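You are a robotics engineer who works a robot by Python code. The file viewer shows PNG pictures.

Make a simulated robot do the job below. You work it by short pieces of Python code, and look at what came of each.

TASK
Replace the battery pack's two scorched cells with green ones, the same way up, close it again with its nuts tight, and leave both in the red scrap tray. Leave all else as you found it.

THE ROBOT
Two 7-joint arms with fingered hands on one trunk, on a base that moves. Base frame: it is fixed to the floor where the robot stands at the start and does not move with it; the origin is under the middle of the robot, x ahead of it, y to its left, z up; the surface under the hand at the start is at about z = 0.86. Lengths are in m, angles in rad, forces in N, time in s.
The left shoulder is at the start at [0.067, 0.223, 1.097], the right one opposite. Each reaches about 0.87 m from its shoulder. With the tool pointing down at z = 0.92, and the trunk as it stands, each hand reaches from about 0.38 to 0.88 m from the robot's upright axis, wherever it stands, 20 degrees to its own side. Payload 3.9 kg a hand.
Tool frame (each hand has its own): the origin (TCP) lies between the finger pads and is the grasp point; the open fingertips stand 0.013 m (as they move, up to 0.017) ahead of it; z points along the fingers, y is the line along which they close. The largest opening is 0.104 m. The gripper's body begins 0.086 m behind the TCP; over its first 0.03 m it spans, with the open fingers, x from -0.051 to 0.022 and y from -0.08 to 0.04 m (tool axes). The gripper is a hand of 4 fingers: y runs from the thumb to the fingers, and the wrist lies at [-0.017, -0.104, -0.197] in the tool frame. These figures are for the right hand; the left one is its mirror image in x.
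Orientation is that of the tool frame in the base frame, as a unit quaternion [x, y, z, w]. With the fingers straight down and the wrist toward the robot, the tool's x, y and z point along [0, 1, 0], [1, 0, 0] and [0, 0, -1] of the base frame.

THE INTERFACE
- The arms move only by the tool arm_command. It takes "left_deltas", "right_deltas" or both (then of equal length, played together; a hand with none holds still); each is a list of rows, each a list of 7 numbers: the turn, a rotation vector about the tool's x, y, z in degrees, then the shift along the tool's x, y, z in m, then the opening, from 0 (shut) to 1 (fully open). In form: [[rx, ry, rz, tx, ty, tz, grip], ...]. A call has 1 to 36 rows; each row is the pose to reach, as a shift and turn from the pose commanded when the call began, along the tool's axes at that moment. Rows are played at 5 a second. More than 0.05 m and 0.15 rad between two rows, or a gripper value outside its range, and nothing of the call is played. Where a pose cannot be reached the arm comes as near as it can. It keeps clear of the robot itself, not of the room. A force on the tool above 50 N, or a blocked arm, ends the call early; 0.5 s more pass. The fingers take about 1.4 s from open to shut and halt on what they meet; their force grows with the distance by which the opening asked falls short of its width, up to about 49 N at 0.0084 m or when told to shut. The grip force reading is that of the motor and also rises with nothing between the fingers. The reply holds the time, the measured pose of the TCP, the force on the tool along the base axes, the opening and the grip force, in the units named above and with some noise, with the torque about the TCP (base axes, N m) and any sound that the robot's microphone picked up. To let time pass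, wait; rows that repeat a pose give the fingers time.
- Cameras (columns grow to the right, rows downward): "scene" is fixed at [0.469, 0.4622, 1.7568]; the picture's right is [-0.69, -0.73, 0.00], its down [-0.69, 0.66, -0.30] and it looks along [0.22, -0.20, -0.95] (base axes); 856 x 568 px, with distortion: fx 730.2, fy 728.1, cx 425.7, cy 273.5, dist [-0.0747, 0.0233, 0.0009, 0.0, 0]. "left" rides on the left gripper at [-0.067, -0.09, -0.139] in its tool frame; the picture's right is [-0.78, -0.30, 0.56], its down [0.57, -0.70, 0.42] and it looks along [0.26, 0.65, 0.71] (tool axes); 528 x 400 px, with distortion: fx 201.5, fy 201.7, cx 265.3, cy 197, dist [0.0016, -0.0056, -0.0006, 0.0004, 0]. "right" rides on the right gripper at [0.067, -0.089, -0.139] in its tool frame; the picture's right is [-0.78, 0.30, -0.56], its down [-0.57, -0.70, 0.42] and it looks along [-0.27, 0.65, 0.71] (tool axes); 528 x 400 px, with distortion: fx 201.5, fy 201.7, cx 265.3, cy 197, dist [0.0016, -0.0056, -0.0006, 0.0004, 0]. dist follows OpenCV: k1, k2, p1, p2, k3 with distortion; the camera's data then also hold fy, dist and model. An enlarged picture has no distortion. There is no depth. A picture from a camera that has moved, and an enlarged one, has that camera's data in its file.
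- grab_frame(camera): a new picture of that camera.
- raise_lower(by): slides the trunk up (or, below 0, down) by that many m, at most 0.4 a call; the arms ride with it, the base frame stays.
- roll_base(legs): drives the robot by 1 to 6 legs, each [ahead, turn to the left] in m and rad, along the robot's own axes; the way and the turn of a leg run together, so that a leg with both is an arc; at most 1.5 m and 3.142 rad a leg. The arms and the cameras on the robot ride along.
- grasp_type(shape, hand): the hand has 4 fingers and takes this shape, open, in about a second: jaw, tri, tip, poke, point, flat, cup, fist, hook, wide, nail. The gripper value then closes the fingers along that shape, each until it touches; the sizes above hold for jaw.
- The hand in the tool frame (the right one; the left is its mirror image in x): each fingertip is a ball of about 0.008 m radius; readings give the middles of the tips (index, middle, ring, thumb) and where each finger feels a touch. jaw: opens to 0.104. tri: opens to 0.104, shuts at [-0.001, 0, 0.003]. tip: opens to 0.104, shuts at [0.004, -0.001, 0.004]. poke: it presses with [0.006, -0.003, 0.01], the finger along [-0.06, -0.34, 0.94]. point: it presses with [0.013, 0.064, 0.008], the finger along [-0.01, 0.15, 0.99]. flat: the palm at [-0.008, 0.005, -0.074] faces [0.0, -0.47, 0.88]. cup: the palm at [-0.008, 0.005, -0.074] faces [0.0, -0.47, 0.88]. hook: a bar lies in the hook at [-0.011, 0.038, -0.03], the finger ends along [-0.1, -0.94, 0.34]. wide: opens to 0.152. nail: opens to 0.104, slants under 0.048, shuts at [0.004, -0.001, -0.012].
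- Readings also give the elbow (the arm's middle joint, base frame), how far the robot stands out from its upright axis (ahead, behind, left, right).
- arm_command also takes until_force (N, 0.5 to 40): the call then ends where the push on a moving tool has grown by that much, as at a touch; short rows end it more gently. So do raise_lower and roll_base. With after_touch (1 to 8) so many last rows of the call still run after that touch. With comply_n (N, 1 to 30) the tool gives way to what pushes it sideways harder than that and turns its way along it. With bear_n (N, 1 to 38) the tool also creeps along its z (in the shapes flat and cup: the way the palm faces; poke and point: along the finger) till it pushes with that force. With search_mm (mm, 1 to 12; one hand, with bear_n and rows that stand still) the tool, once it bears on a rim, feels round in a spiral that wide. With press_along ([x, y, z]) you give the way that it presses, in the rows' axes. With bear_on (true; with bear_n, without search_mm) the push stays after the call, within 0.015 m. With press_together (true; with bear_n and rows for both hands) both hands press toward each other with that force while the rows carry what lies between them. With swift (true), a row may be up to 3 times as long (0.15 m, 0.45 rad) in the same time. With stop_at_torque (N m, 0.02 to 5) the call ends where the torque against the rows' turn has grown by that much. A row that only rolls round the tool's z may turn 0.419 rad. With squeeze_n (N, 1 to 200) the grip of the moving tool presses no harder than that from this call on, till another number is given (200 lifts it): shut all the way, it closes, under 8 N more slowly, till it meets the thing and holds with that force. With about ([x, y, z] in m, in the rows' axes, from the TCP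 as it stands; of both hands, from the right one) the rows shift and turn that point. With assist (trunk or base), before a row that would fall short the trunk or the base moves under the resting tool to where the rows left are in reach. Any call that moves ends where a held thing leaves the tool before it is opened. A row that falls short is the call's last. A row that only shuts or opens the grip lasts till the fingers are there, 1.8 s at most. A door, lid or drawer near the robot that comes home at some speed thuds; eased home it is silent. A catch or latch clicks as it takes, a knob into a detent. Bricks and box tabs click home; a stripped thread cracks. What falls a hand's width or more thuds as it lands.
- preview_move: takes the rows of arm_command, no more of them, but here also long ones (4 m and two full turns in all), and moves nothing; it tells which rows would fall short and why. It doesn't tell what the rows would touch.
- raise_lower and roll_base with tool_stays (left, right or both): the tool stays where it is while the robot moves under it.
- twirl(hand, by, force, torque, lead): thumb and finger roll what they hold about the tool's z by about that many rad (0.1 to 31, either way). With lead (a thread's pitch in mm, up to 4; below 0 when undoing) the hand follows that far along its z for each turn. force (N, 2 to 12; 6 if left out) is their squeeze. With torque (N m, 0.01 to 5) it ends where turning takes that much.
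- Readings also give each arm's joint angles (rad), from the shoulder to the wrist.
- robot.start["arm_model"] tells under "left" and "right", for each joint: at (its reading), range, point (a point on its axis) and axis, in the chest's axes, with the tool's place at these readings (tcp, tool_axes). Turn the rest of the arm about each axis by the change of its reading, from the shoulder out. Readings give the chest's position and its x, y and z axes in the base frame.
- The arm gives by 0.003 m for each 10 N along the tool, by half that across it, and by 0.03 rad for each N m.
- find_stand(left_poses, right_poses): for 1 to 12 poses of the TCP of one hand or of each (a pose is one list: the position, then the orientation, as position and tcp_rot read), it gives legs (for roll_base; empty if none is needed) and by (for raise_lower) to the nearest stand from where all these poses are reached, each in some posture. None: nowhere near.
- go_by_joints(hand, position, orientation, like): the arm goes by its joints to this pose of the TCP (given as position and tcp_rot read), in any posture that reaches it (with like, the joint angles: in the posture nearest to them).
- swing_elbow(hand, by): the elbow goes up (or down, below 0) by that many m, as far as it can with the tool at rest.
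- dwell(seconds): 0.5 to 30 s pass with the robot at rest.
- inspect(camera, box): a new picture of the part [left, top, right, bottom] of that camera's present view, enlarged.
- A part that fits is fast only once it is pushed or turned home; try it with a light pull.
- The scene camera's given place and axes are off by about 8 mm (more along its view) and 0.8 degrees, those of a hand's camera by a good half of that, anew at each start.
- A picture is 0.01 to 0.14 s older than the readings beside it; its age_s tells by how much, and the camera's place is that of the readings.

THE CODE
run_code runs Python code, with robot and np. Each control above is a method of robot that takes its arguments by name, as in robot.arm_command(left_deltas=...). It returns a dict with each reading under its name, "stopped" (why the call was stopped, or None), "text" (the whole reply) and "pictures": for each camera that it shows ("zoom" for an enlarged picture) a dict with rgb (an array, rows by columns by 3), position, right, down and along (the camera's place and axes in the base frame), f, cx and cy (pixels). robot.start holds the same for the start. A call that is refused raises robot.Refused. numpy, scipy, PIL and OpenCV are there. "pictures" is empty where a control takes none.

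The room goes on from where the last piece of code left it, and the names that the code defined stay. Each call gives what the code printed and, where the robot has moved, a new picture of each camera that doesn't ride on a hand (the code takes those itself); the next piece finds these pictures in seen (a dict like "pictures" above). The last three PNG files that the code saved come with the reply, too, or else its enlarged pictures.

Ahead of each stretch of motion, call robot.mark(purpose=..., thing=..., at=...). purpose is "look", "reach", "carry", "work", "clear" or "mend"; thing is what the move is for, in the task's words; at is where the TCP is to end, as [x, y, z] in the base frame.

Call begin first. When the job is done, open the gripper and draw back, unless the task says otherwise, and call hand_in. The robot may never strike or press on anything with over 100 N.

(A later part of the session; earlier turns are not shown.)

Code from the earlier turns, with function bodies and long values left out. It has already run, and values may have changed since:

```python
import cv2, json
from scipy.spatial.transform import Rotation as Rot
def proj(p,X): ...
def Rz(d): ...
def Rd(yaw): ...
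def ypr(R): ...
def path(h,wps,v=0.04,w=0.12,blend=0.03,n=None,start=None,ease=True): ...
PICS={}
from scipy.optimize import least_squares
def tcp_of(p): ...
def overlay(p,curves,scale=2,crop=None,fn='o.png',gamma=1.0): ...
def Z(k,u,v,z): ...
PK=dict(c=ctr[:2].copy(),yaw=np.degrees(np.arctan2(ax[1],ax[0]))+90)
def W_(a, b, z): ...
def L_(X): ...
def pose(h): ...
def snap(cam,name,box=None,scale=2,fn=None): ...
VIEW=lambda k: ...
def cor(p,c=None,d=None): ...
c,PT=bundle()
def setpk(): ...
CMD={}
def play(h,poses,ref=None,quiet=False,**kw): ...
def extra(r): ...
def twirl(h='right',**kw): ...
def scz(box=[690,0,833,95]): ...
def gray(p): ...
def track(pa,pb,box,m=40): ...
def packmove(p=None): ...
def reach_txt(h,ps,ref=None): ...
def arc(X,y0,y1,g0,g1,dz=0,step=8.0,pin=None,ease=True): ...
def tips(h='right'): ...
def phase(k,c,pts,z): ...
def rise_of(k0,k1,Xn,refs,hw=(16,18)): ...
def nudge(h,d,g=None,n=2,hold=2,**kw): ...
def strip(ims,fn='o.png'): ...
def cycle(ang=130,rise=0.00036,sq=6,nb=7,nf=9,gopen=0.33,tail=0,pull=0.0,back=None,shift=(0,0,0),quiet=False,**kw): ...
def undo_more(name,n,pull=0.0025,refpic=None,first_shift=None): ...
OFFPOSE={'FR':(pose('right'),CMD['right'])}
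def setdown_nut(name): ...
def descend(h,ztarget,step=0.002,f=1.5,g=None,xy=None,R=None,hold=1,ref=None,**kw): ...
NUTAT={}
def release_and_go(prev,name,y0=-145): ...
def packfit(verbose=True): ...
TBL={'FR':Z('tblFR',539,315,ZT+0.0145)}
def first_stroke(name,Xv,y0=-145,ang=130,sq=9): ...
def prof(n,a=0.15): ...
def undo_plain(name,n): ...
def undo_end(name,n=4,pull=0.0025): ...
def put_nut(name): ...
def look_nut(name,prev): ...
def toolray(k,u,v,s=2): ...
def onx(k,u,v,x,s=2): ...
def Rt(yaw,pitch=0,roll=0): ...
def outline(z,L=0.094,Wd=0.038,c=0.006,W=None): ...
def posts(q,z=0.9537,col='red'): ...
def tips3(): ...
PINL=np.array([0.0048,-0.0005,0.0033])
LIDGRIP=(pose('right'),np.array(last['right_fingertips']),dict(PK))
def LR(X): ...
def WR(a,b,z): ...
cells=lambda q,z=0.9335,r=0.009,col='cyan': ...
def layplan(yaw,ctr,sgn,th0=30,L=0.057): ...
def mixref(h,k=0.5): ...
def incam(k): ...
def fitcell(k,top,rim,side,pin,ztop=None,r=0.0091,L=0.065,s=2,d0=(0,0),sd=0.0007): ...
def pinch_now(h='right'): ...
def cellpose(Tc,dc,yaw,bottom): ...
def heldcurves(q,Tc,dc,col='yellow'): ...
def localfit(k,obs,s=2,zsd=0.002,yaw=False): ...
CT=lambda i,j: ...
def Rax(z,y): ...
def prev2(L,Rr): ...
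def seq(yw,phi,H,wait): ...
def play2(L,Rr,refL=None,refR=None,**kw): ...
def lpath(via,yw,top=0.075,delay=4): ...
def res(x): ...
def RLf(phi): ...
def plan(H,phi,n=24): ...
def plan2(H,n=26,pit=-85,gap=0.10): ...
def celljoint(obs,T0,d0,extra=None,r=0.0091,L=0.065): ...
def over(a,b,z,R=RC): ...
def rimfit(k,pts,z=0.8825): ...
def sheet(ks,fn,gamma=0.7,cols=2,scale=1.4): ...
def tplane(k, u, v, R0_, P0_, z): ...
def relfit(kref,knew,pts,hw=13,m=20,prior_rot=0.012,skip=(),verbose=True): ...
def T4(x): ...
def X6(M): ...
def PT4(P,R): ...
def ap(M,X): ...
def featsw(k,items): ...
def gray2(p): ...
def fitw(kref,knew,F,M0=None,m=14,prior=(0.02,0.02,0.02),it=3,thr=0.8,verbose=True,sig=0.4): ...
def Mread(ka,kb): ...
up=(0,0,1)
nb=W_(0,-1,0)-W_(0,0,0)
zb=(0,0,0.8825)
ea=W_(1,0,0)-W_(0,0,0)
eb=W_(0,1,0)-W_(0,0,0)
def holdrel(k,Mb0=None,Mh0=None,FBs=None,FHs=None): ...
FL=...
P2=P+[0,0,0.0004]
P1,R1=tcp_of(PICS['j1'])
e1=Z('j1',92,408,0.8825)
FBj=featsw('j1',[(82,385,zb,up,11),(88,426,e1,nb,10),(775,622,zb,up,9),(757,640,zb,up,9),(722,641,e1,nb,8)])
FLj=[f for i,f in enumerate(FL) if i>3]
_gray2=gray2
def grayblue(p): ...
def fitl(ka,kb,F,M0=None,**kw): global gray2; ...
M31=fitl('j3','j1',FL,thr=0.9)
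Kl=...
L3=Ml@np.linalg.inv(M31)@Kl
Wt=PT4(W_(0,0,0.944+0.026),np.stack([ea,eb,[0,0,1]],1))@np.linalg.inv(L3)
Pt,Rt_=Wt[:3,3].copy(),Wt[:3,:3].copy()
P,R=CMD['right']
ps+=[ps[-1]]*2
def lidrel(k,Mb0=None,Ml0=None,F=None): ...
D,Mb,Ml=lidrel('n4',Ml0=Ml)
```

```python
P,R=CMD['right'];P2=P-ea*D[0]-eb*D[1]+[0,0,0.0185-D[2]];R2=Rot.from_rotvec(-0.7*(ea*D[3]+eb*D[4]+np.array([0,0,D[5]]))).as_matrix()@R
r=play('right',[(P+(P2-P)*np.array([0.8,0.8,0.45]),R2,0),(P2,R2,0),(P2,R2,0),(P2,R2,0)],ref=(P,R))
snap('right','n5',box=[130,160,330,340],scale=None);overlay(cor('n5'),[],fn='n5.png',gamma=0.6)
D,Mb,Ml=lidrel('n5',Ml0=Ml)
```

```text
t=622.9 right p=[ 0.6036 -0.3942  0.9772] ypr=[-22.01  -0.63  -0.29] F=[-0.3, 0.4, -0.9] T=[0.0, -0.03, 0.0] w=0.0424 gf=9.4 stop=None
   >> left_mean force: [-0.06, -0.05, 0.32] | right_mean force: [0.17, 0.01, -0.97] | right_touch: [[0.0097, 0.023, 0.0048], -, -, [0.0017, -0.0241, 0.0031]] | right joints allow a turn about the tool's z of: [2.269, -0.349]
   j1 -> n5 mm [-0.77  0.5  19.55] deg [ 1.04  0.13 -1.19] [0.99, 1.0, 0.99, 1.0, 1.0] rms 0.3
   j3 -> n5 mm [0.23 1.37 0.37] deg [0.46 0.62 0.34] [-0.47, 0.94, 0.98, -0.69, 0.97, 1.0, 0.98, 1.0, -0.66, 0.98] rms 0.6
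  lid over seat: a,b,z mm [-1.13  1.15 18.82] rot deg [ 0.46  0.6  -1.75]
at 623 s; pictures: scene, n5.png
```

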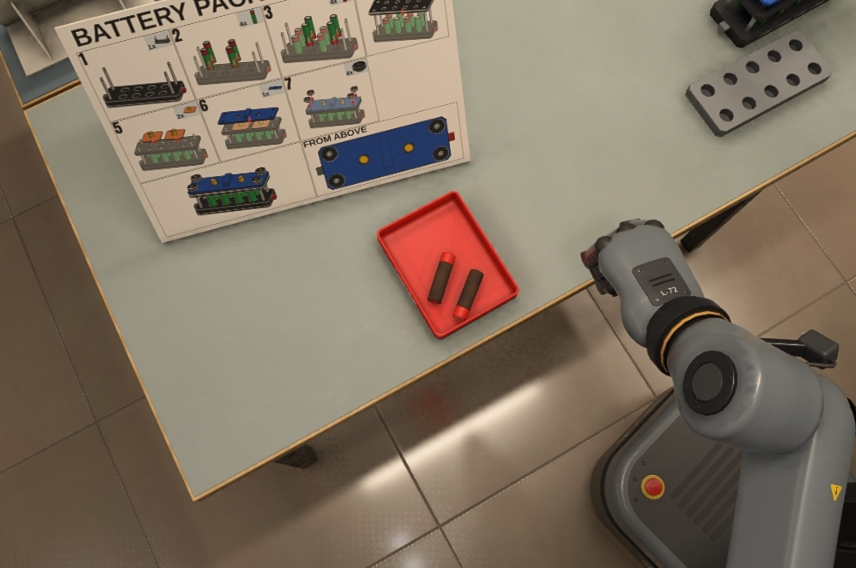

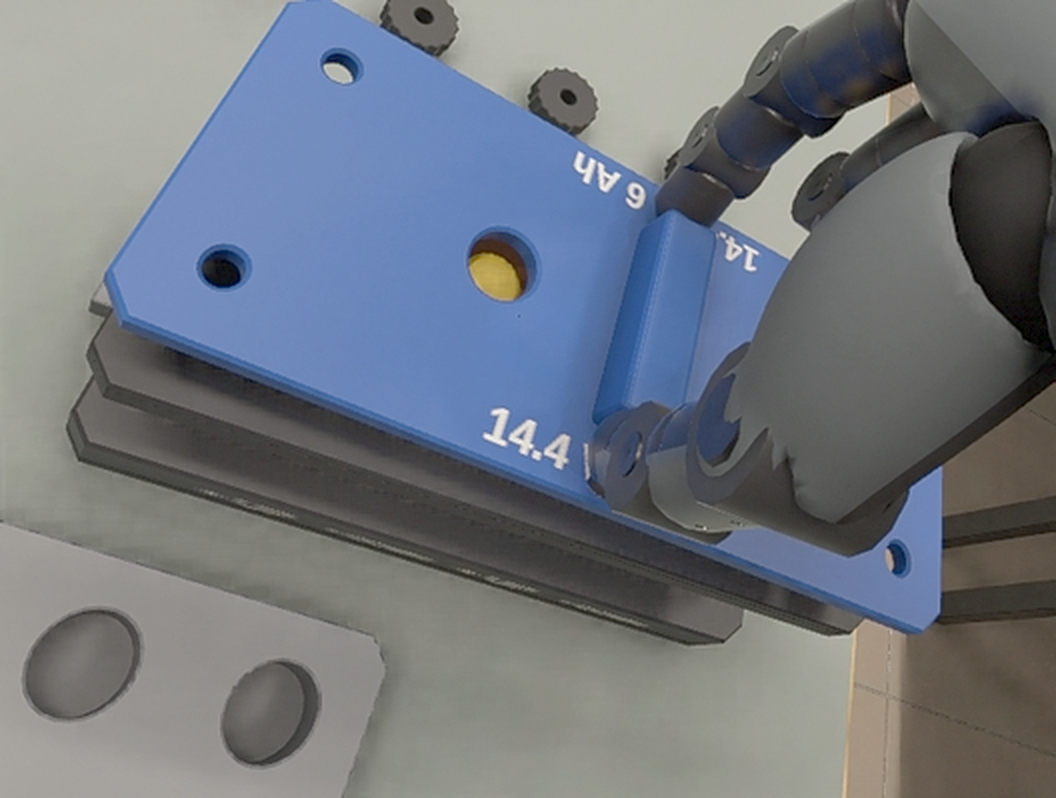

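```python
tips()
P,R=CMD['right'];C=P+R@PINL;Rc=Rot.from_rotvec(-(0.6*ea*D[3]+0.6*eb*D[4]+np.array([0,0,0.75*D[5]]))).as_matrix()
R2=Rc@R;P2=C-ea*D[0]-eb*D[1]-R2@PINL
ps=[(P2+[0,0,-z],R2,0) for z in(0,0.0008,0.002,0.0035,0.005,0.0065)]
r=play('right',ps,ref=(P,R),until_force=1.8);tips()
if r['stopped']: CMD['right']=pose('right')
snap('right','n6',box=[130,160,330,340],scale=None);overlay(cor('n6'),[],fn='n6.png',gamma=0.6)
D,Mb,Ml=lidrel('n6',Ml0=Ml)
```

```text
tips [0.0086 0.0282 0.0045] [ 0.0011 -0.0293  0.0033] dist 0.058 mid [ 0.0049 -0.0006  0.0039] touch [[0.0097, 0.023, 0.0048], None, None, [0.0017, -0.0241, 0.0031]]
t=624.5 right p=[ 0.603  -0.3941  0.9704] ypr=[-20.61  -0.56  -0.8 ] F=[-0.6, -0.5, -0.8] T=[0.01, -0.02, -0.01] w=0.0424 gf=10.6 stop=None
   >> right_touch: [[0.0087, 0.0226, 0.004], -, -, [0.0012, -0.0238, 0.0026]] | right joints allow a turn about the tool's z of: [2.269, -0.349]
   tips [0.0086 0.0282 0.0045] [ 0.0003 -0.0304  0.0035] dist 0.0592 mid [ 0.0044 -0.0011  0.004 ] touch [[0.0087, 0.0226, 0.004], None, None, [0.0012, -0.0238, 0.0026]]
   j1 -> n6 mm [ 0.23  2.27 12.96] deg [0.96 0.61 0.02] [0.99, 0.99, 0.97, 0.99, 1.0] rms 0.6
   j3 -> n6 mm [-0.2   1.37  0.02] deg [ 0.66  1.24 -0.54] [0.9, 0.99, 0.88, -0.7, 0.97, 1.0, 0.97, 0.98, 0.96, 0.96] rms 1.79
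  lid over seat: a,b,z mm [-0.01 -0.99 12.59] rot deg [0.18 0.76 0.35]
at 625 s; pictures: scene, n6.png
```

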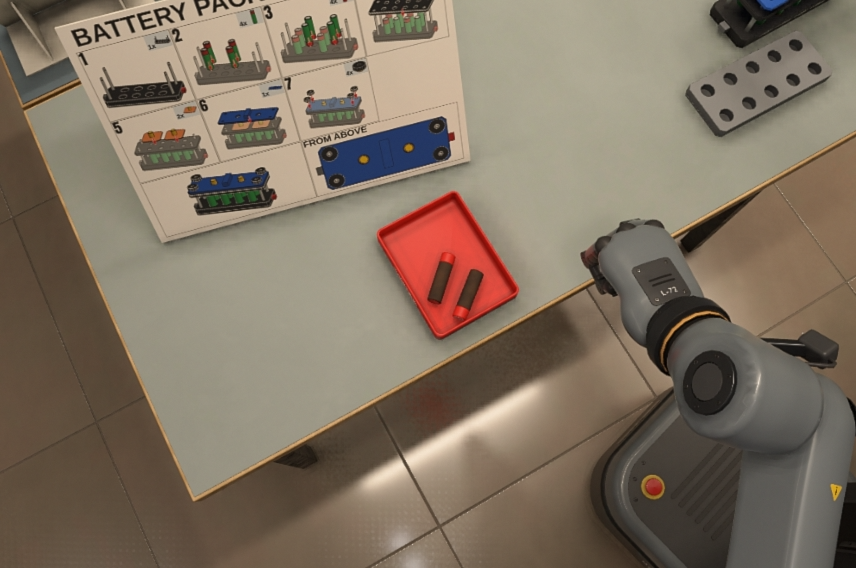

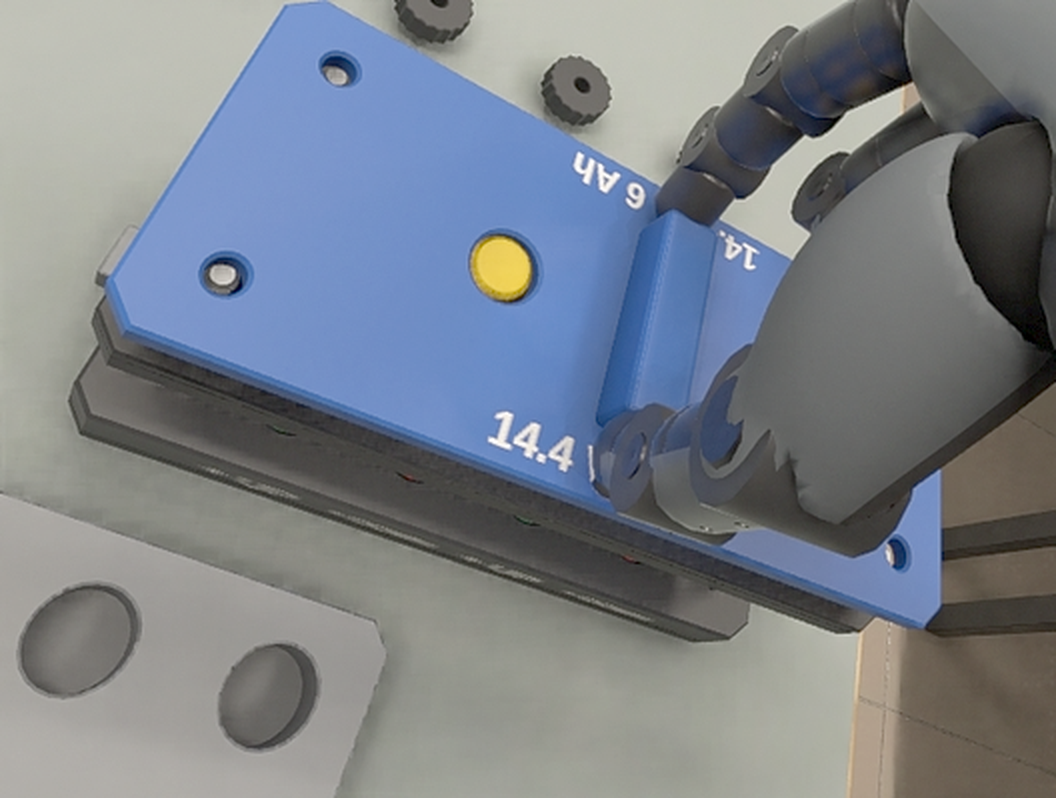

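```python
P,R=CMD['right'];d=eb*0.0006
ps=[(P+d+[0,0,-z],R,0) for z in(0.002,0.0045,0.007,0.009,0.0108,0.012,0.013)]
r=play('right',ps,ref=(P,R),until_force=2.2);tips()
if r['stopped']: CMD['right']=pose('right')
snap('right','n7',box=[130,160,330,340],scale=None);sheet(['j1','n7'],'n7.png',gamma=0.6)
D,Mb,Ml=lidrel('n7',Ml0=Ml,F=FL[4:])
```

```text
t=626.4 right p=[ 0.6026 -0.3952  0.9597] ypr=[-20.61  -0.56  -0.8 ] F=[1.0, 0.6, -2.0] T=[0.03, -0.04, -0.03] w=0.0425 gf=10.1 stop=stopped in row 7 (right hand): the force on the tool changed by as much as was asked; the commanded pose now lies on the row's line, as far along as the tool got
   >> right_touch: [[0.0091, 0.0231, 0.0035], -, -, [0.0012, -0.024, 0.0027]] | right joints allow a turn about the tool's z of: [2.443, -0.349] | stopped in row 7 (right hand): the force on the tool changed by as much as was asked; the commanded pose now lies on the row's line, as far along as the tool got
   tips [0.0086 0.0282 0.0045] [ 0.0003 -0.0304  0.0035] dist 0.0592 mid [ 0.0044 -0.0011  0.004 ] touch [[0.0091, 0.0231, 0.0035], None, None, [0.0012, -0.024, 0.0027]]
   j1 -> n7 mm [0.26 2.04 1.92] deg [ 0.93  0.63 -0.  ] [0.99, 0.99, 0.94, 0.98, 1.0] rms 1.41
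   j3 -> n7 mm [0.07 1.52 0.17] deg [0.67 1.41 0.09] [0.97, 0.99, 0.99, 0.98, 0, 0.96] rms 0.27
  lid over seat: a,b,z mm [-0.1  -0.44  1.43] rot deg [ 0.17  0.93 -0.31]
at 626 s; pictures: scene, n7.png
```

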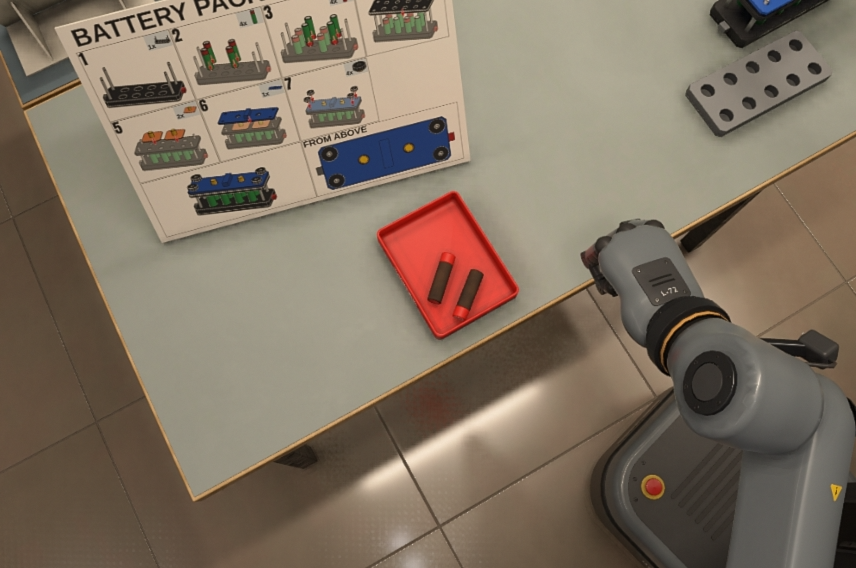

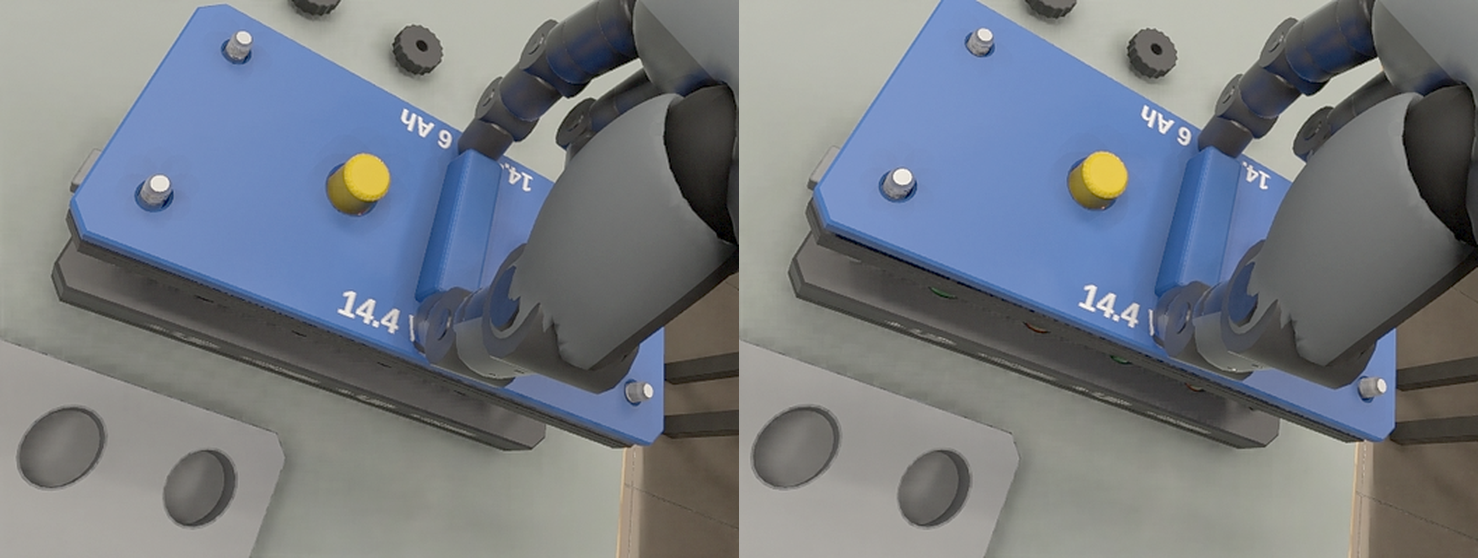

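```python
P,R=CMD['right'];P2=P+[0,0,-0.0013]
r=play('right',[(P2,R,0),(P2,R,0)],ref=(P,R))
robot.mark(purpose='clear',thing="battery pack's lid",at=[float(P[0]),float(P[1]),0.99])
ps=[(P2,R,0.56)]+[(P2+[0,0,z],R,0.56) for z in(0.004,0.013,0.024,0.031)]
r=play('right',ps,ref=(P2,R))
snap('right','n8',box=[130,160,330,340],scale=None);overlay(cor('n8'),[],fn='n8.png',gamma=0.6)
D,Mb,Ml=lidrel('n8',Mb0=Mread('n7','n8')@Mb,Ml0=Mread('n7','n8')@Ml,F=FL[4:])
packfit()
print(TBL);print({k:(v[0],np.round(ypr(v[1]),1),v[2]) for k,v in NUTAT.items()});print(OFFPOSE);print(PT)
print([k for k in PICS])
```

```text
t=626.9 right p=[ 0.6029 -0.3953  0.9594] ypr=[-20.61  -0.56  -0.8 ] F=[0.2, 0.0, -0.6] T=[0.01, 0.02, 0.0] w=0.0425 gf=10.1 stop=None
   >> right_touch: [[0.0088, 0.023, 0.0037], -, -, [0.0008, -0.0232, 0.003]] | right joints allow a turn about the tool's z of: [2.443, -0.349]
t=629.1 right p=[ 0.6019 -0.3934  0.9902] ypr=[-20.52  -0.65  -0.87] F=[-0.2, 0.3, -0.1] T=[-0.02, 0.01, 0.03] w=0.0587 gf=0.1 stop=None
   >> right joints allow a turn about the tool's z of: [2.269, -0.349]
   j1 -> n8 mm [ 0.74  2.29 32.77] deg [0.93 0.65 0.14] [1.0, 0.99, 0.99, 0.99, 0.99] rms 0.21
   j3 -> n8 mm [ 0.69  2.26 33.33] deg [0.64 0.87 0.17] [0.95, 0.99, 0.97, 0.97, 1.0, 1.0] rms 0.4
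  lid over seat: a,b,z mm [ 0.01  0.06 -0.93] rot deg [ 0.12  0.37 -0.24]
  pack shift mm [2.03 0.09] turn 0.76 n 7 err 0.13
{'FR': array([ 0.7135, -0.4715,  0.8775]), 'NR': array([ 0.7278, -0.4108,  0.8775]), 'FL': array([ 0.7396, -0.3537,  0.8775]), 'NL': array([ 0.7508, -0.2923,  0.8775])}
{'FR': (array([ 0.7126, -0.4764,  0.8748]), array([-40.,  -0.,   0.]), array([[ 0.0082,  0.0182,  0.0041],
       [-0.0107, -0.0033, -0.0545],
       [-0.0297, -0.0039, -0.0623],
       [ 0.0005, -0.0194,  0.0034]])), 'NR': (array([ 0.7242, -0.4139,  0.8749]), array([-39.8,   0. ,  -0.2]), array([[ 0.0081,  0.0172,  0.0047],
       [-0.0112, -0.002 , -0.0568],
       [-0.0305, -0.0044, -0.0658],
       [-0.0003, -0.0177,  0.0037]])), 'FL': (array([ 0.739 , -0.3591,  0.8744]), array([-39.8,  -0.1,  -0.1]), array([[ 0.008 ,  0.0167,  0.0048],
       [-0.011 , -0.0019, -0.057 ],
       [-0.0302, -0.0048, -0.0643],
       [ 0.0001, -0.0194,  0.0023]])), 'NL': (array([ 0.751 , -0.2966,  0.8742]), array([-40. ,   0. ,  -0.1]), array([[ 0.0081,  0.0157,  0.0041],
       [-0.0113, -0.0019, -0.0562],
       [-0.0295, -0.0042, -0.0655],
       [-0.0004, -0.0187,  0.0028]]))}
{'FR': ((array([ 0.6084, -0.4773,  0.9664]), array([[ 0.2606,  0.9654,  0.0001],
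       [ 0.9654, -0.2606,  0.0023],
       [ 0.0022, -0.0005, -1.    ]])), (array([ 0.6076, -0.4776,  0.9647]), array([[ 0.2588,  0.9659,  0.    ],
       [ 0.9659, -0.2588,  0.    ],
       [ 0.    ,  0.    , -1.    ]]))), 'NR': ((array([ 0.563 , -0.4676,  0.9643]), array([[ 0.259 ,  0.9659,  0.0005],
       [ 0.9659, -0.259 , -0.0039],
       [-0.0036,  0.0015, -1.    ]])), (array([ 0.5613, -0.4677,  0.9643]), array([[ 0.2588,  0.9659,  0.    ],
       [ 0.9659, -0.2588,  0.    ],
       [ 0.    ,  0.    , -1.    ]]))), 'FL': ((array([ 0.644 , -0.323 ,  0.9652]), array([[ 0.0869,  0.9962,  0.0002],
       [ 0.9962, -0.0869, -0.0032],
       [-0.0032,  0.0004, -1.    ]])), (array([ 0.6433, -0.3229,  0.9646]), array([[ 0.0872,  0.9962,  0.    ],
       [ 0.9962, -0.0872,  0.    ],
       [ 0.    ,  0.    , -1.    ]]))), 'NL': ((array([ 0.5981, -0.3091,  0.9662]), array([[ 0.1773,  0.9842,  0.0003],
       [ 0.9841, -0.1773,  0.003 ],
       [ 0.003 , -0.0002, -1.    ]])), (array([ 0.5978, -0.312 ,  0.9643]), array([[ 0.1736,  0.9848,  0.    ],
       [ 0.9848, -0.1736,  0.    ],
       [ 0.    ,  0.    , -1.    ]])))}
{'FL': array([ 0.6453, -0.3173,  0.9586]), 'FR': array([ 0.6115, -0.4732,  0.9586]), 'NL': array([ 0.5984, -0.3071,  0.9586]), 'NR': array([ 0.5648, -0.4633,  0.9585]), 'f2': array([ 0.5642, -0.2298,  0.8791]), 'f4': array([ 0.5447, -0.3069,  0.8791]), 'f5': array([ 0.535 , -0.3457,  0.8792]), 'k1': array([ 0.6118, -0.3568,  0.9559]), 'k2': array([ 0.5978, -0.4233,  0.9559]), 'n1': array([ 0.5314, -0.1804,  0.8791]), 'n4': array([ 0.5021, -0.2964,  0.8791]), 'n5': array([ 0.4925, -0.3352,  0.8793]), 'sA': array([ 0.5218, -0.2194,  0.9306]), 'sB': array([ 0.5122, -0.2579,  0.9304])}
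['a0', 'a1', 'a1p', 'a1r', 'a2', 'a2r', 'a2l', 'a2k', 'zr0', 'zr1', 'a3', 'a3l', 'a4', 'a5', 'a5w', 'a6', 'a7', 'a8', 'a9', 'b0', 'b1', 'b2', 'b3', 'c0', 'c1', 'c1z', 'c2', 'd0', 'd1', 'd2', 'e0', 'e1', 'e2', 'e3', 'e9', 'f0', 'f1', 'f2', 'tblFR', 'g0', 's0NR', 's1NR', 's2NR', 'h0', 'tblNR', 'gFL', 's0FL', 's1FL', 's2FL', 'tblFL', 'gNL', 's0NL', 's1NL', 's2NL', 'h1', 'h2', 'tblNL', 'i0', 'i1', 'i2', 'i3', 'i4', 'j0', 'j1', 'j2', 'j3', 'j4', 'k0', 'k1', 'k2', 'k3', 'k4', 'k5', 'k6', 'k7', 'k8', 'l0', 'l1', 'l2', 'l3', 'l4', 'l5', 'l6', 'm0', 'm1', 'm2', 'm3', 'pr', 'n0', 'n1', 'o0', 'o1', 'o2', 'o3', 'o4', 'p0', 'p1', 'q0', 'q0r', 'q1', 'q2', 'sc_now', 'q1b', 'q3', 'q3s', 'q4', 'h1r', 'h1l', 'h1s', 'h2r', 'h2l', 'h3r', 'h3l', 'h4r', 'h4l', 'c3', 'c3s', 'm2s', 'm2b', 'm4', 'm5', 'm6', 'm7', 'm8', 'n2', 'n3', 'n4', 'n5', 'n6', 'n7', 'n8']
at 629 s; pictures: scene, n8.png
```

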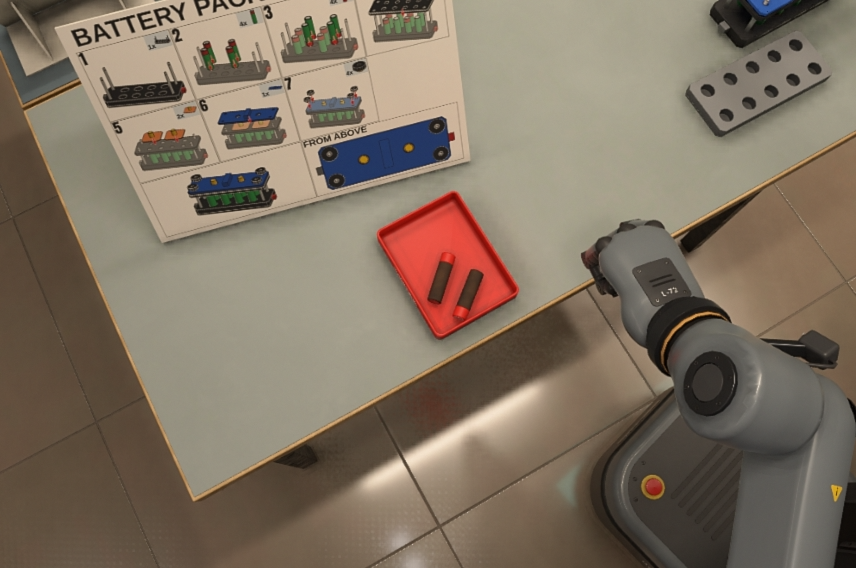

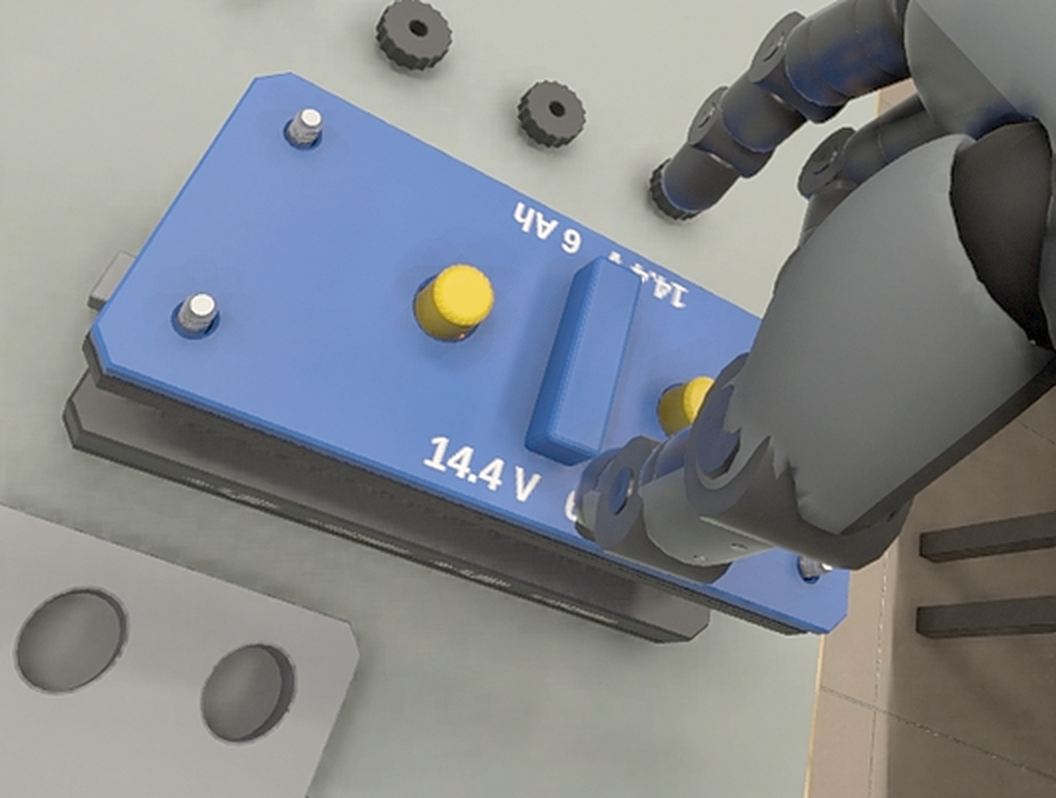

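```python
ks=['gNL','s0NL','s1NL','s2NL','h1','h2','tblNL','tblFL','h0','f0','f1','f2']
for k in ks:
    P,R=tcp_of(PICS[k]);st=PICS[k]['state'];print(k,P,np.round(ypr(R),2),st['right_gripper_width'],st['time_s'],PICS[k]['f'],PICS[k]['cam'])
sheet(ks[:6],'r1.png',gamma=0.55,cols=3,scale=1.0);sheet(ks[6:],'r2.png',gamma=0.55,cols=3,scale=1.0)
```

```text
gNL [ 0.5963 -0.3047  0.9774] [-139.85   -0.04    0.23] 0.0396 348.2 804.2 right
s0NL [ 0.5959 -0.3049  0.958 ] [-140.34   -0.03   -0.32] 0.0182 351.8 1209.2 right
s1NL [ 0.597  -0.311   0.9591] [-10.23   0.     0.13] 0.018 356.2 1209.2 right
s2NL [ 0.5966 -0.3111  0.9587] [-9.85 -0.06  0.23] 0.0232 374.9 1209.2 right
h1 [ 0.751  -0.2966  0.8742] [-39.96   0.03  -0.08] 0.0181 441.8 201.5 right
h2 [ 0.751  -0.2966  0.8742] [-39.96   0.03  -0.08] 0.0181 441.8 794.1 right
tblNL [ 0.7492 -0.2969  0.9036] [-39.97   0.02   0.02] 0.0372 443.9 803.5 right
tblFL [ 0.7385 -0.3583  0.9039] [-39.79  -0.09  -0.06] 0.038 344.5 803.5 right
h0 [ 0.5981 -0.3091  0.9662] [-10.21   0.01   0.17] 0.0186 436.8 663.0 right
f0 [ 0.7117 -0.4755  0.8919] [-40.04  -0.03   0.01] 0.0238 135.0 804.9 right
f1 [ 0.712  -0.4747  0.8755] [-40.06  -0.01  -0.05] 0.0237 137.2 804.9 right
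f2 [ 0.7126 -0.4764  0.8748] [-40.03  -0.05   0.01] 0.0236 138.4 804.9 right
at 629 s; pictures: r1.png, r2.png
```

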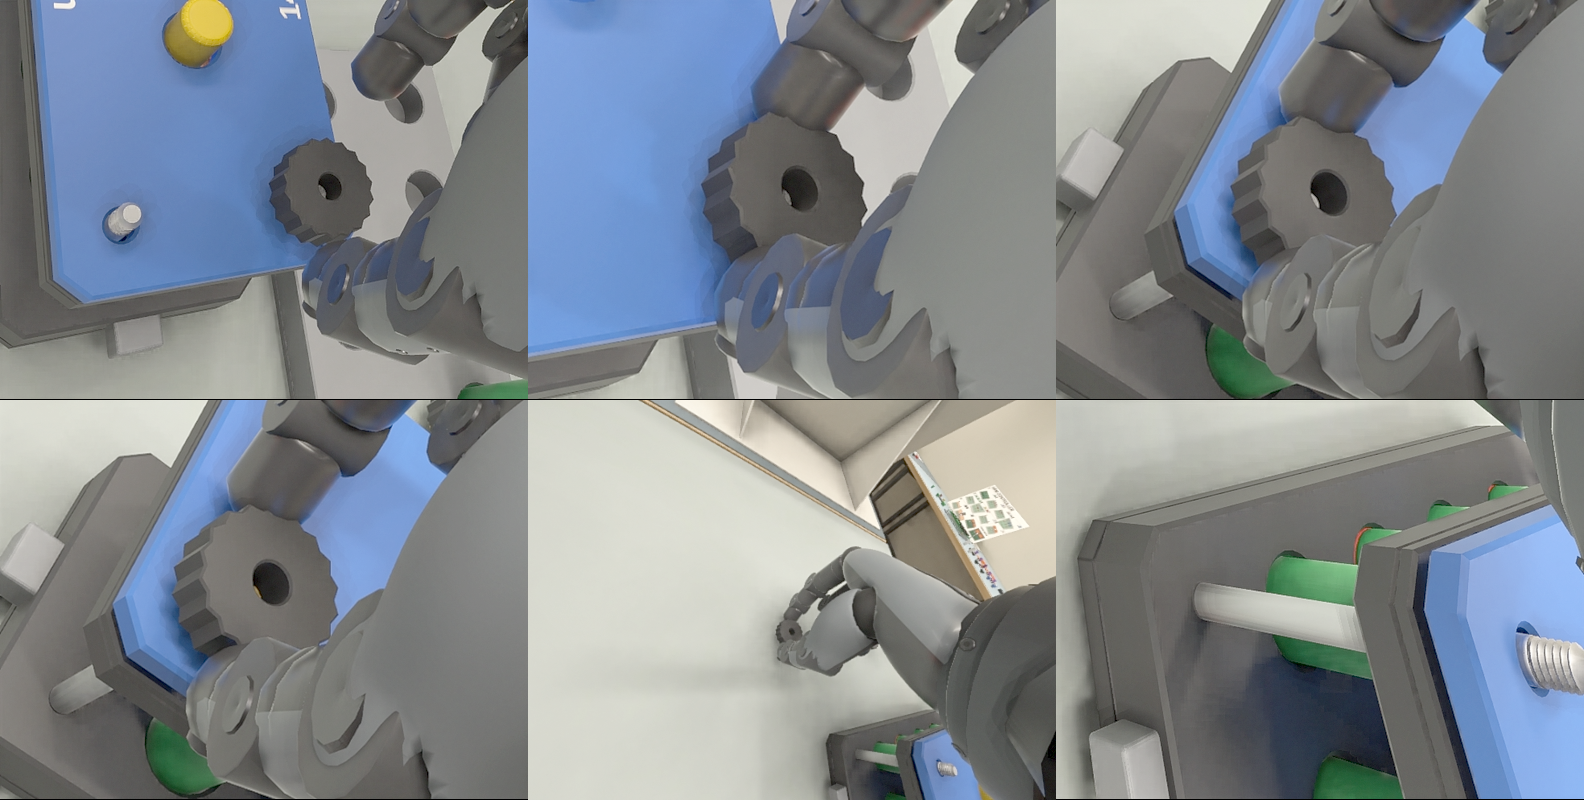

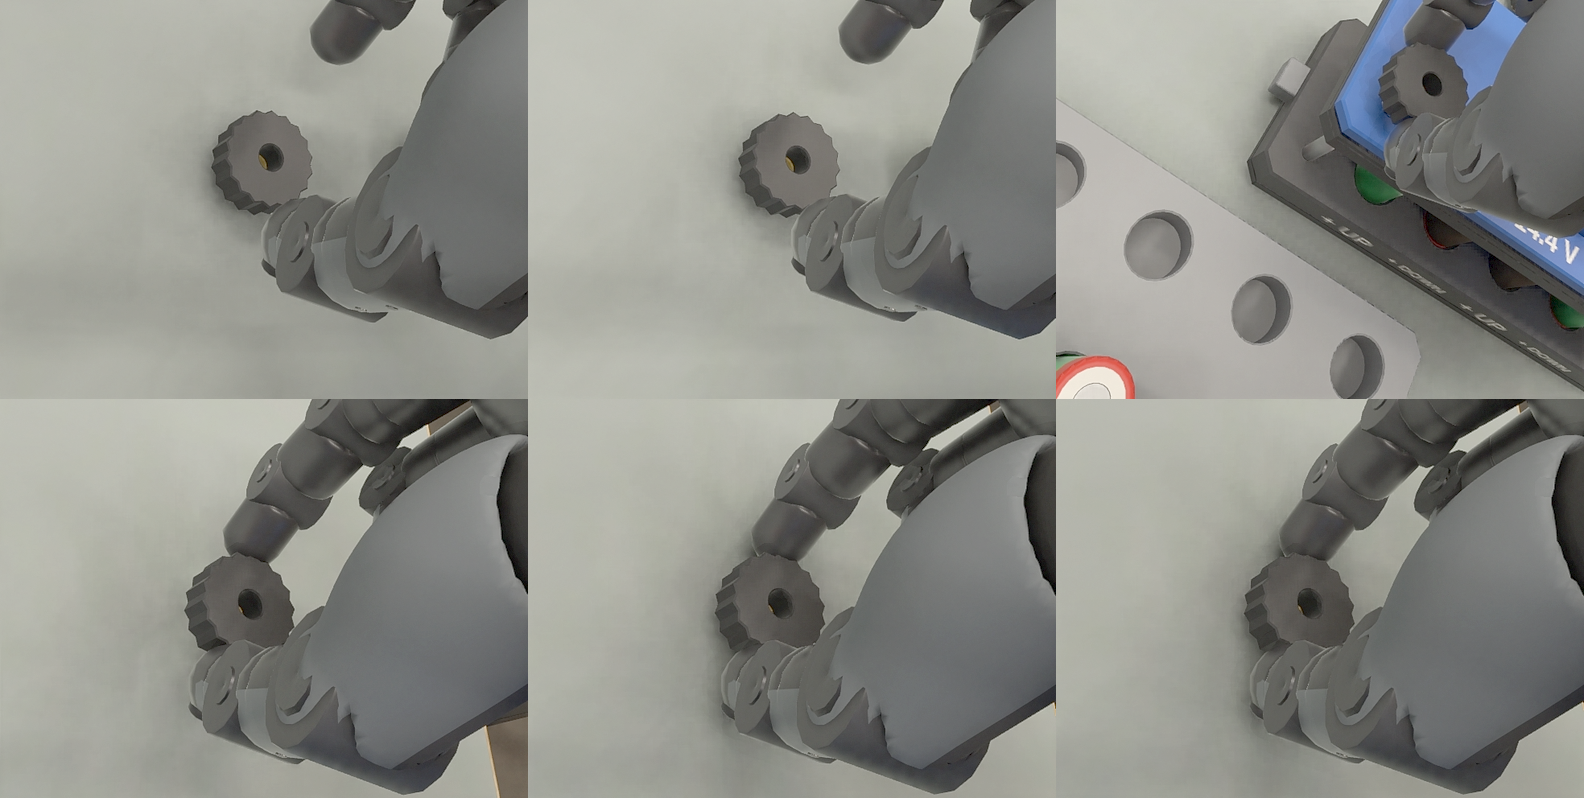

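```python
def holefind(k,guess,win=40):
    """centre of the nut's dark hole (1x px), by an ellipse fit to its edge"""
    p=PICS[k];g=cv2.GaussianBlur(np.asarray(p['rgb']).astype(np.float32)[...,2],(0,0),0.8);t=incam(k)
    X=np.array(guess,float);best=None
    ang=np.linspace(0,2*np.pi,48,endpoint=False);cs=np.stack([np.cos(ang),np.sin(ang),0*ang],1)
    from scipy.ndimage import map_coordinates as mc
    def score(x,r):
        a=proj(t,X+[x[0],x[1],0]+cs*(r-0.0003));b=proj(t,X+[x[0],x[1],0]+cs*(r+0.0003))
        return np.mean(np.clip(mc(g,b[:,::-1].T,order=1)-mc(g,a[:,::-1].T,order=1),-3,10))
    for dx in np.arange(-5,5.1,0.25)*1e-3:
        for dy in np.arange(-5,5.1,0.25)*1e-3:
            s=score((dx,dy),0.0031)
            if best is None or s>best[0]: best=(s,dx,dy)
    from scipy.optimize import minimize
    o=minimize(lambda x:-score(x[:2]*1e-3,x[2]*1e-3),[best[1]*1e3,best[2]*1e3,3.1],method='Nelder-Mead',options=dict(initial_simplex=np.array([best[1]*1e3,best[2]*1e3,3.1])+np.r_[np.zeros((1,3)),np.eye(3)*0.15],xatol=0.005,fatol=1e-3))
    return X+[o.x[0]*1e-3,o.x[1]*1e-3,0],o.x[2]*1e-3,-o.fun
for k in('s0NL','s1NL','s2NL','s0FL','s0NR','s1NR','f1','h0'):
    X,r_,s=holefind(k,[0.0037,-0.0003,0.0]);st=PICS[k]['state'];tt=np.array(st['right_fingertips']);print(k,np.round(X*1000,2),round(r_*1000,2),round(s,1),'tips mid',np.round((tt[0]+tt[3])*500,2),tcp_of(PICS[k])[0])
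def nutapproach(name,via,gz=0.008):
    Pn,Rn=NUTAT[name][:2];P,R=CMD['right']
    robot.mark(purpose='reach',thing='nut',at=[float(x) for x in Pn])
    ps=path('right',via+[(Pn+[-0.004,0,0.085],Rn,0.38),(Pn+[0,0,0.04],Rn,0.37),(Pn+[0,0,gz],Rn,0.37)],v=0.035,w=0.13,blend=0.02,start=(P,R));ps+=[ps[-1]]
    t=reach_txt('right',ps);print(len(ps),t)
    if 'every row' in t: play('right',ps,ref=(P,R))
nutapproach('NL',[(np.array([0.715,-0.322,0.99]),Rd(-35),0.42)],gz=0.012)
snap('right','u0NL',box=[190,185,322,285],scale=None);sheet(['tblNL','u0NL'],'u0.png',gamma=0.55)
```

```text
s0NL [3.08 0.02 0.  ] 3.35 8.9 tips mid [ 4.25 -1.4   3.3 ] [ 0.5959 -0.3049  0.958 ]
s1NL [ 2.66 -0.5   0.  ] 3.17 10.0 tips mid [ 4.25 -1.4   3.3 ] [ 0.597  -0.311   0.9591]
s2NL [3.7 0.7 0. ] 3.25 10.0 tips mid [3.75 0.   3.9 ] [ 0.5966 -0.3111  0.9587]
s0FL [ 4.42 -0.01  0.  ] 3.31 8.9 tips mid [4.2  0.15 3.25] [ 0.6428 -0.3144  0.9591]
s0NR [3.3  1.02 0.  ] 3.32 9.4 tips mid [3.45 0.3  3.3 ] [ 0.5602 -0.4603  0.9595]
s1NR [3.45 0.2  0.  ] 3.1 10.0 tips mid [ 3.3  -0.35  3.2 ] [ 0.5622 -0.4665  0.9592]
f1 [ 3.56 -0.12  0.  ] 3.43 8.6 tips mid [ 4.35 -0.6   3.75] [ 0.712  -0.4747  0.8755]
h0 [2.7 0.7 0. ] 3.25 10.0 tips mid [ 3.7  -0.45  4.15] [ 0.5981 -0.3091  0.9662]
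11 every row is in reach
t=631.6 right p=[ 0.7504 -0.2966  0.8865] ypr=[-39.69   0.36   0.04] F=[0.2, 0.8, 0.1] T=[0.03, 0.03, 0.0] w=0.0392 gf=0.1 stop=None
   >> right joints allow a turn about the tool's z of: [0.698, -0.698]
at 632 s; pictures: scene, u0.png
```

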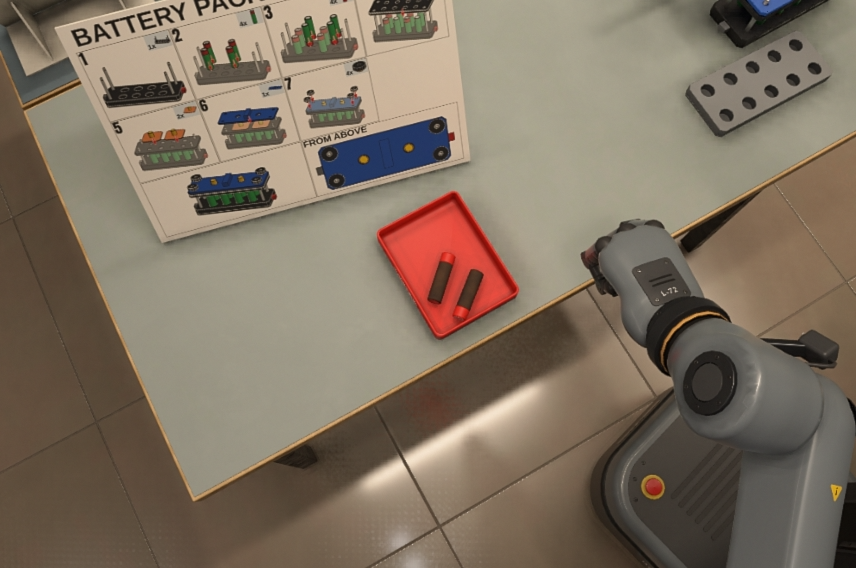

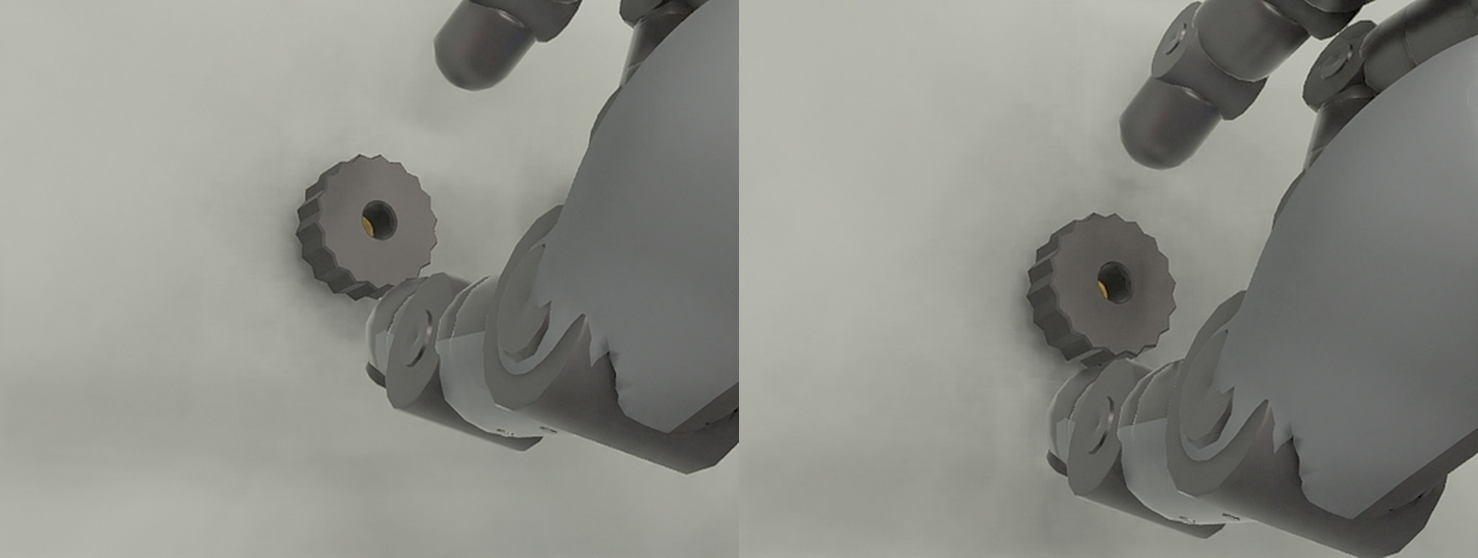

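```python
from scipy.ndimage import map_coordinates as mc
NUT=dict(ro=0.0125,ri=0.0113,rh=0.0033)
def nutpts(x,par=None,dense=False):
    par=par or NUT;Rn=Rot.from_rotvec([x[3],x[4],0]).as_matrix();a=x[5]+np.arange(37)*np.pi/18
    V=np.stack([np.cos(a),np.sin(a),0*a],1)*np.where(np.arange(37)%2==0,par['ro'],par['ri'])[:,None]
    h=np.linspace(0,2*np.pi,25);Hh=np.stack([np.cos(h),np.sin(h),0*h],1)*par['rh']
    W=lambda A:x[:3]+A@Rn.T
    if dense: return W(V),W(Hh)
    A=[];D=[]
    for t in(0.33,0.67): A.append(V[:-1]+(V[1:]-V[:-1])*t);D.append(V[1:]-V[:-1])
    A.append(Hh[:-1]);D.append(np.stack([-Hh[:-1,1],Hh[:-1,0],0*h[:-1]],1))
    A=np.concatenate(A);D=np.concatenate(D);D/=np.linalg.norm(D,axis=1)[:,None]
    return W(A),W(A+D*1e-4)
def nutfit(k,z0,xy0=(0.0037,-0.0003),zsd=0.002,tsd=0.05,free=False,verbose=True,t0=(0,0)):
    t=incam(k);a=np.sqrt(np.asarray(PICS[k]['rgb']).astype(np.float32));g=[cv2.GaussianBlur(a[...,c],(0,0),0.8) for c in range(3)]
    X,_,_=holefind(k,[*xy0,z0])
    def edges(x,par,w):
        A,B=nutpts(x,par);u=proj(t,A);d=proj(t,B)-u;d/=np.linalg.norm(d,axis=1)[:,None];n=np.stack([d[:,1],-d[:,0]],1)
        s=np.arange(-w,w+.01,0.25);G=0
        for c in g:
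            v=sum(mc(c,[u[:,1,None]+n[:,1,None]*s[None]+d[:,1,None]*e+n[:,1,None]*o,u[:,0,None]+n[:,0,None]*s[None]+d[:,0,None]*e+n[:,0,None]*o],order=1)*sg for e in(-1,0,1) for o,sg in((0.6,1),(-0.6,-1)))/3;G=G+v*v
        G=np.sqrt(G);return u,n,s,G
    best=max(np.radians(np.arange(0,20,0.5)),key=lambda ph:np.minimum(edges(np.r_[X,t0,ph],NUT,1.0)[3].max(1),2).sum())
    x=np.r_[X,t0,best];par=dict(NUT)
    for w in(3.5,2.5,1.75,1.5):
        u,n,s,G=edges(x,par,w);i=G.argmax(1);ok=(G.max(1)>0.22)&(i>0)&(i<len(s)-1);i=np.clip(i,1,len(s)-2);r=np.arange(len(i))
        den=G[r,i-1]-2*G[r,i]+G[r,i+1];off=s[i]+0.25*0.5*(G[r,i-1]-G[r,i+1])/np.where(den==0,-1,den);U=u+n*off[:,None]
        def res(y):
            p_=dict(ro=0.0125,ri=y[6],rh=y[7]) if free else par
            return np.r_[(((proj(t,nutpts(y[:6],p_)[0])-U)*n).sum(1)/0.35)[ok],(y[2]-z0)/zsd,(y[3:5]-t0)/tsd]
        o=least_squares(res,np.r_[x,par['ri'],par['rh']] if free else x,x_scale=1e-3,loss='cauchy');x=o.x[:6]
        if free: par=dict(ro=0.0125,ri=o.x[6],rh=o.x[7])
    if verbose: print('  nut',k,'top mm',np.round(x[:3]*1000,2),'tilt',np.round(np.degrees(x[3:5]),1),'phase',round(np.degrees(x[5])%20,1),'n',ok.sum(),'med',round(np.median(abs(o.fun)),2),par if free else '')
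    return x
def nutshow(k,x,extra=(),fn=None,scale=1.4,gamma=0.55,crop=None):
    t=incam(k);V,Hh=nutpts(x,dense=True);return overlay(t,[(t,V,'yellow'),(t,Hh,'yellow')]+[(t,c,col) for c,col in extra],scale=scale,fn=fn,gamma=gamma,crop=crop)
ims=[]
for k,z0 in(('tblNL',0.029),('u0NL',0.012),('gNL',0.019),('s0NL',0),('s2NL',-0.002),('f1',0)):
    x=nutfit(k,z0,zsd=0.01,free=True);P,R=tcp_of(PICS[k]);print('      world',P+R@x[:3]);ims.append(nutshow(k,x,scale=1.6,crop=[170,80,390,300]))
strip(ims[:4],'nf.png')
```

```text
nut tblNL top mm [ 4.25 -1.28 26.77] tilt [ 0.5 -0.2] phase 7.6 n 87 med 0.44 {'ro': 0.0125, 'ri': np.float64(0.011537427157229257), 'rh': np.float64(0.0036589805988220857)}
      world [ 0.7509 -0.2928  0.8768]
  nut u0NL top mm [ 4.74 -3.7   6.39] tilt [ 2.2 -1.5] phase 8.6 n 83 med 0.66 {'ro': 0.0125, 'ri': np.float64(0.011548227870172716), 'rh': np.float64(0.0031006964424018617)}
      world [ 0.7506 -0.2906  0.8801]
  nut gNL top mm [ 5.93 -3.82 12.95] tilt [ 0.6 -0. ] phase 2.6 n 89 med 0.26 {'ro': 0.0125, 'ri': np.float64(0.01155834248565916), 'rh': np.float64(0.0032319848349338545)}
      world [ 0.6031 -0.3068  0.9645]
  nut s0NL top mm [2.49 0.67 1.44] tilt [0.6 0.1] phase 6.5 n 54 med 0.31 {'ro': 0.0125, 'ri': np.float64(0.011836547665902275), 'rh': np.float64(0.0033766632604077256)}
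      world [ 0.597  -0.3072  0.9565]
  nut s2NL top mm [ 5.97 -2.91 -5.36] tilt [0.2 0.1] phase 10.3 n 74 med 0.27 {'ro': 0.0125, 'ri': np.float64(0.011555272558689876), 'rh': np.float64(0.0032244453620422888)}
      world [ 0.5947 -0.3047  0.9641]
  nut f1 top mm [ 4.21 -1.33 -1.59] tilt [ 1.3 -2.3] phase 11.0 n 72 med 0.51 {'ro': 0.0125, 'ri': np.float64(0.01155811511473305), 'rh': np.float64(0.0032415038873421414)}
      world [ 0.7137 -0.4706  0.8771]
at 632 s; pictures: nf.png
```

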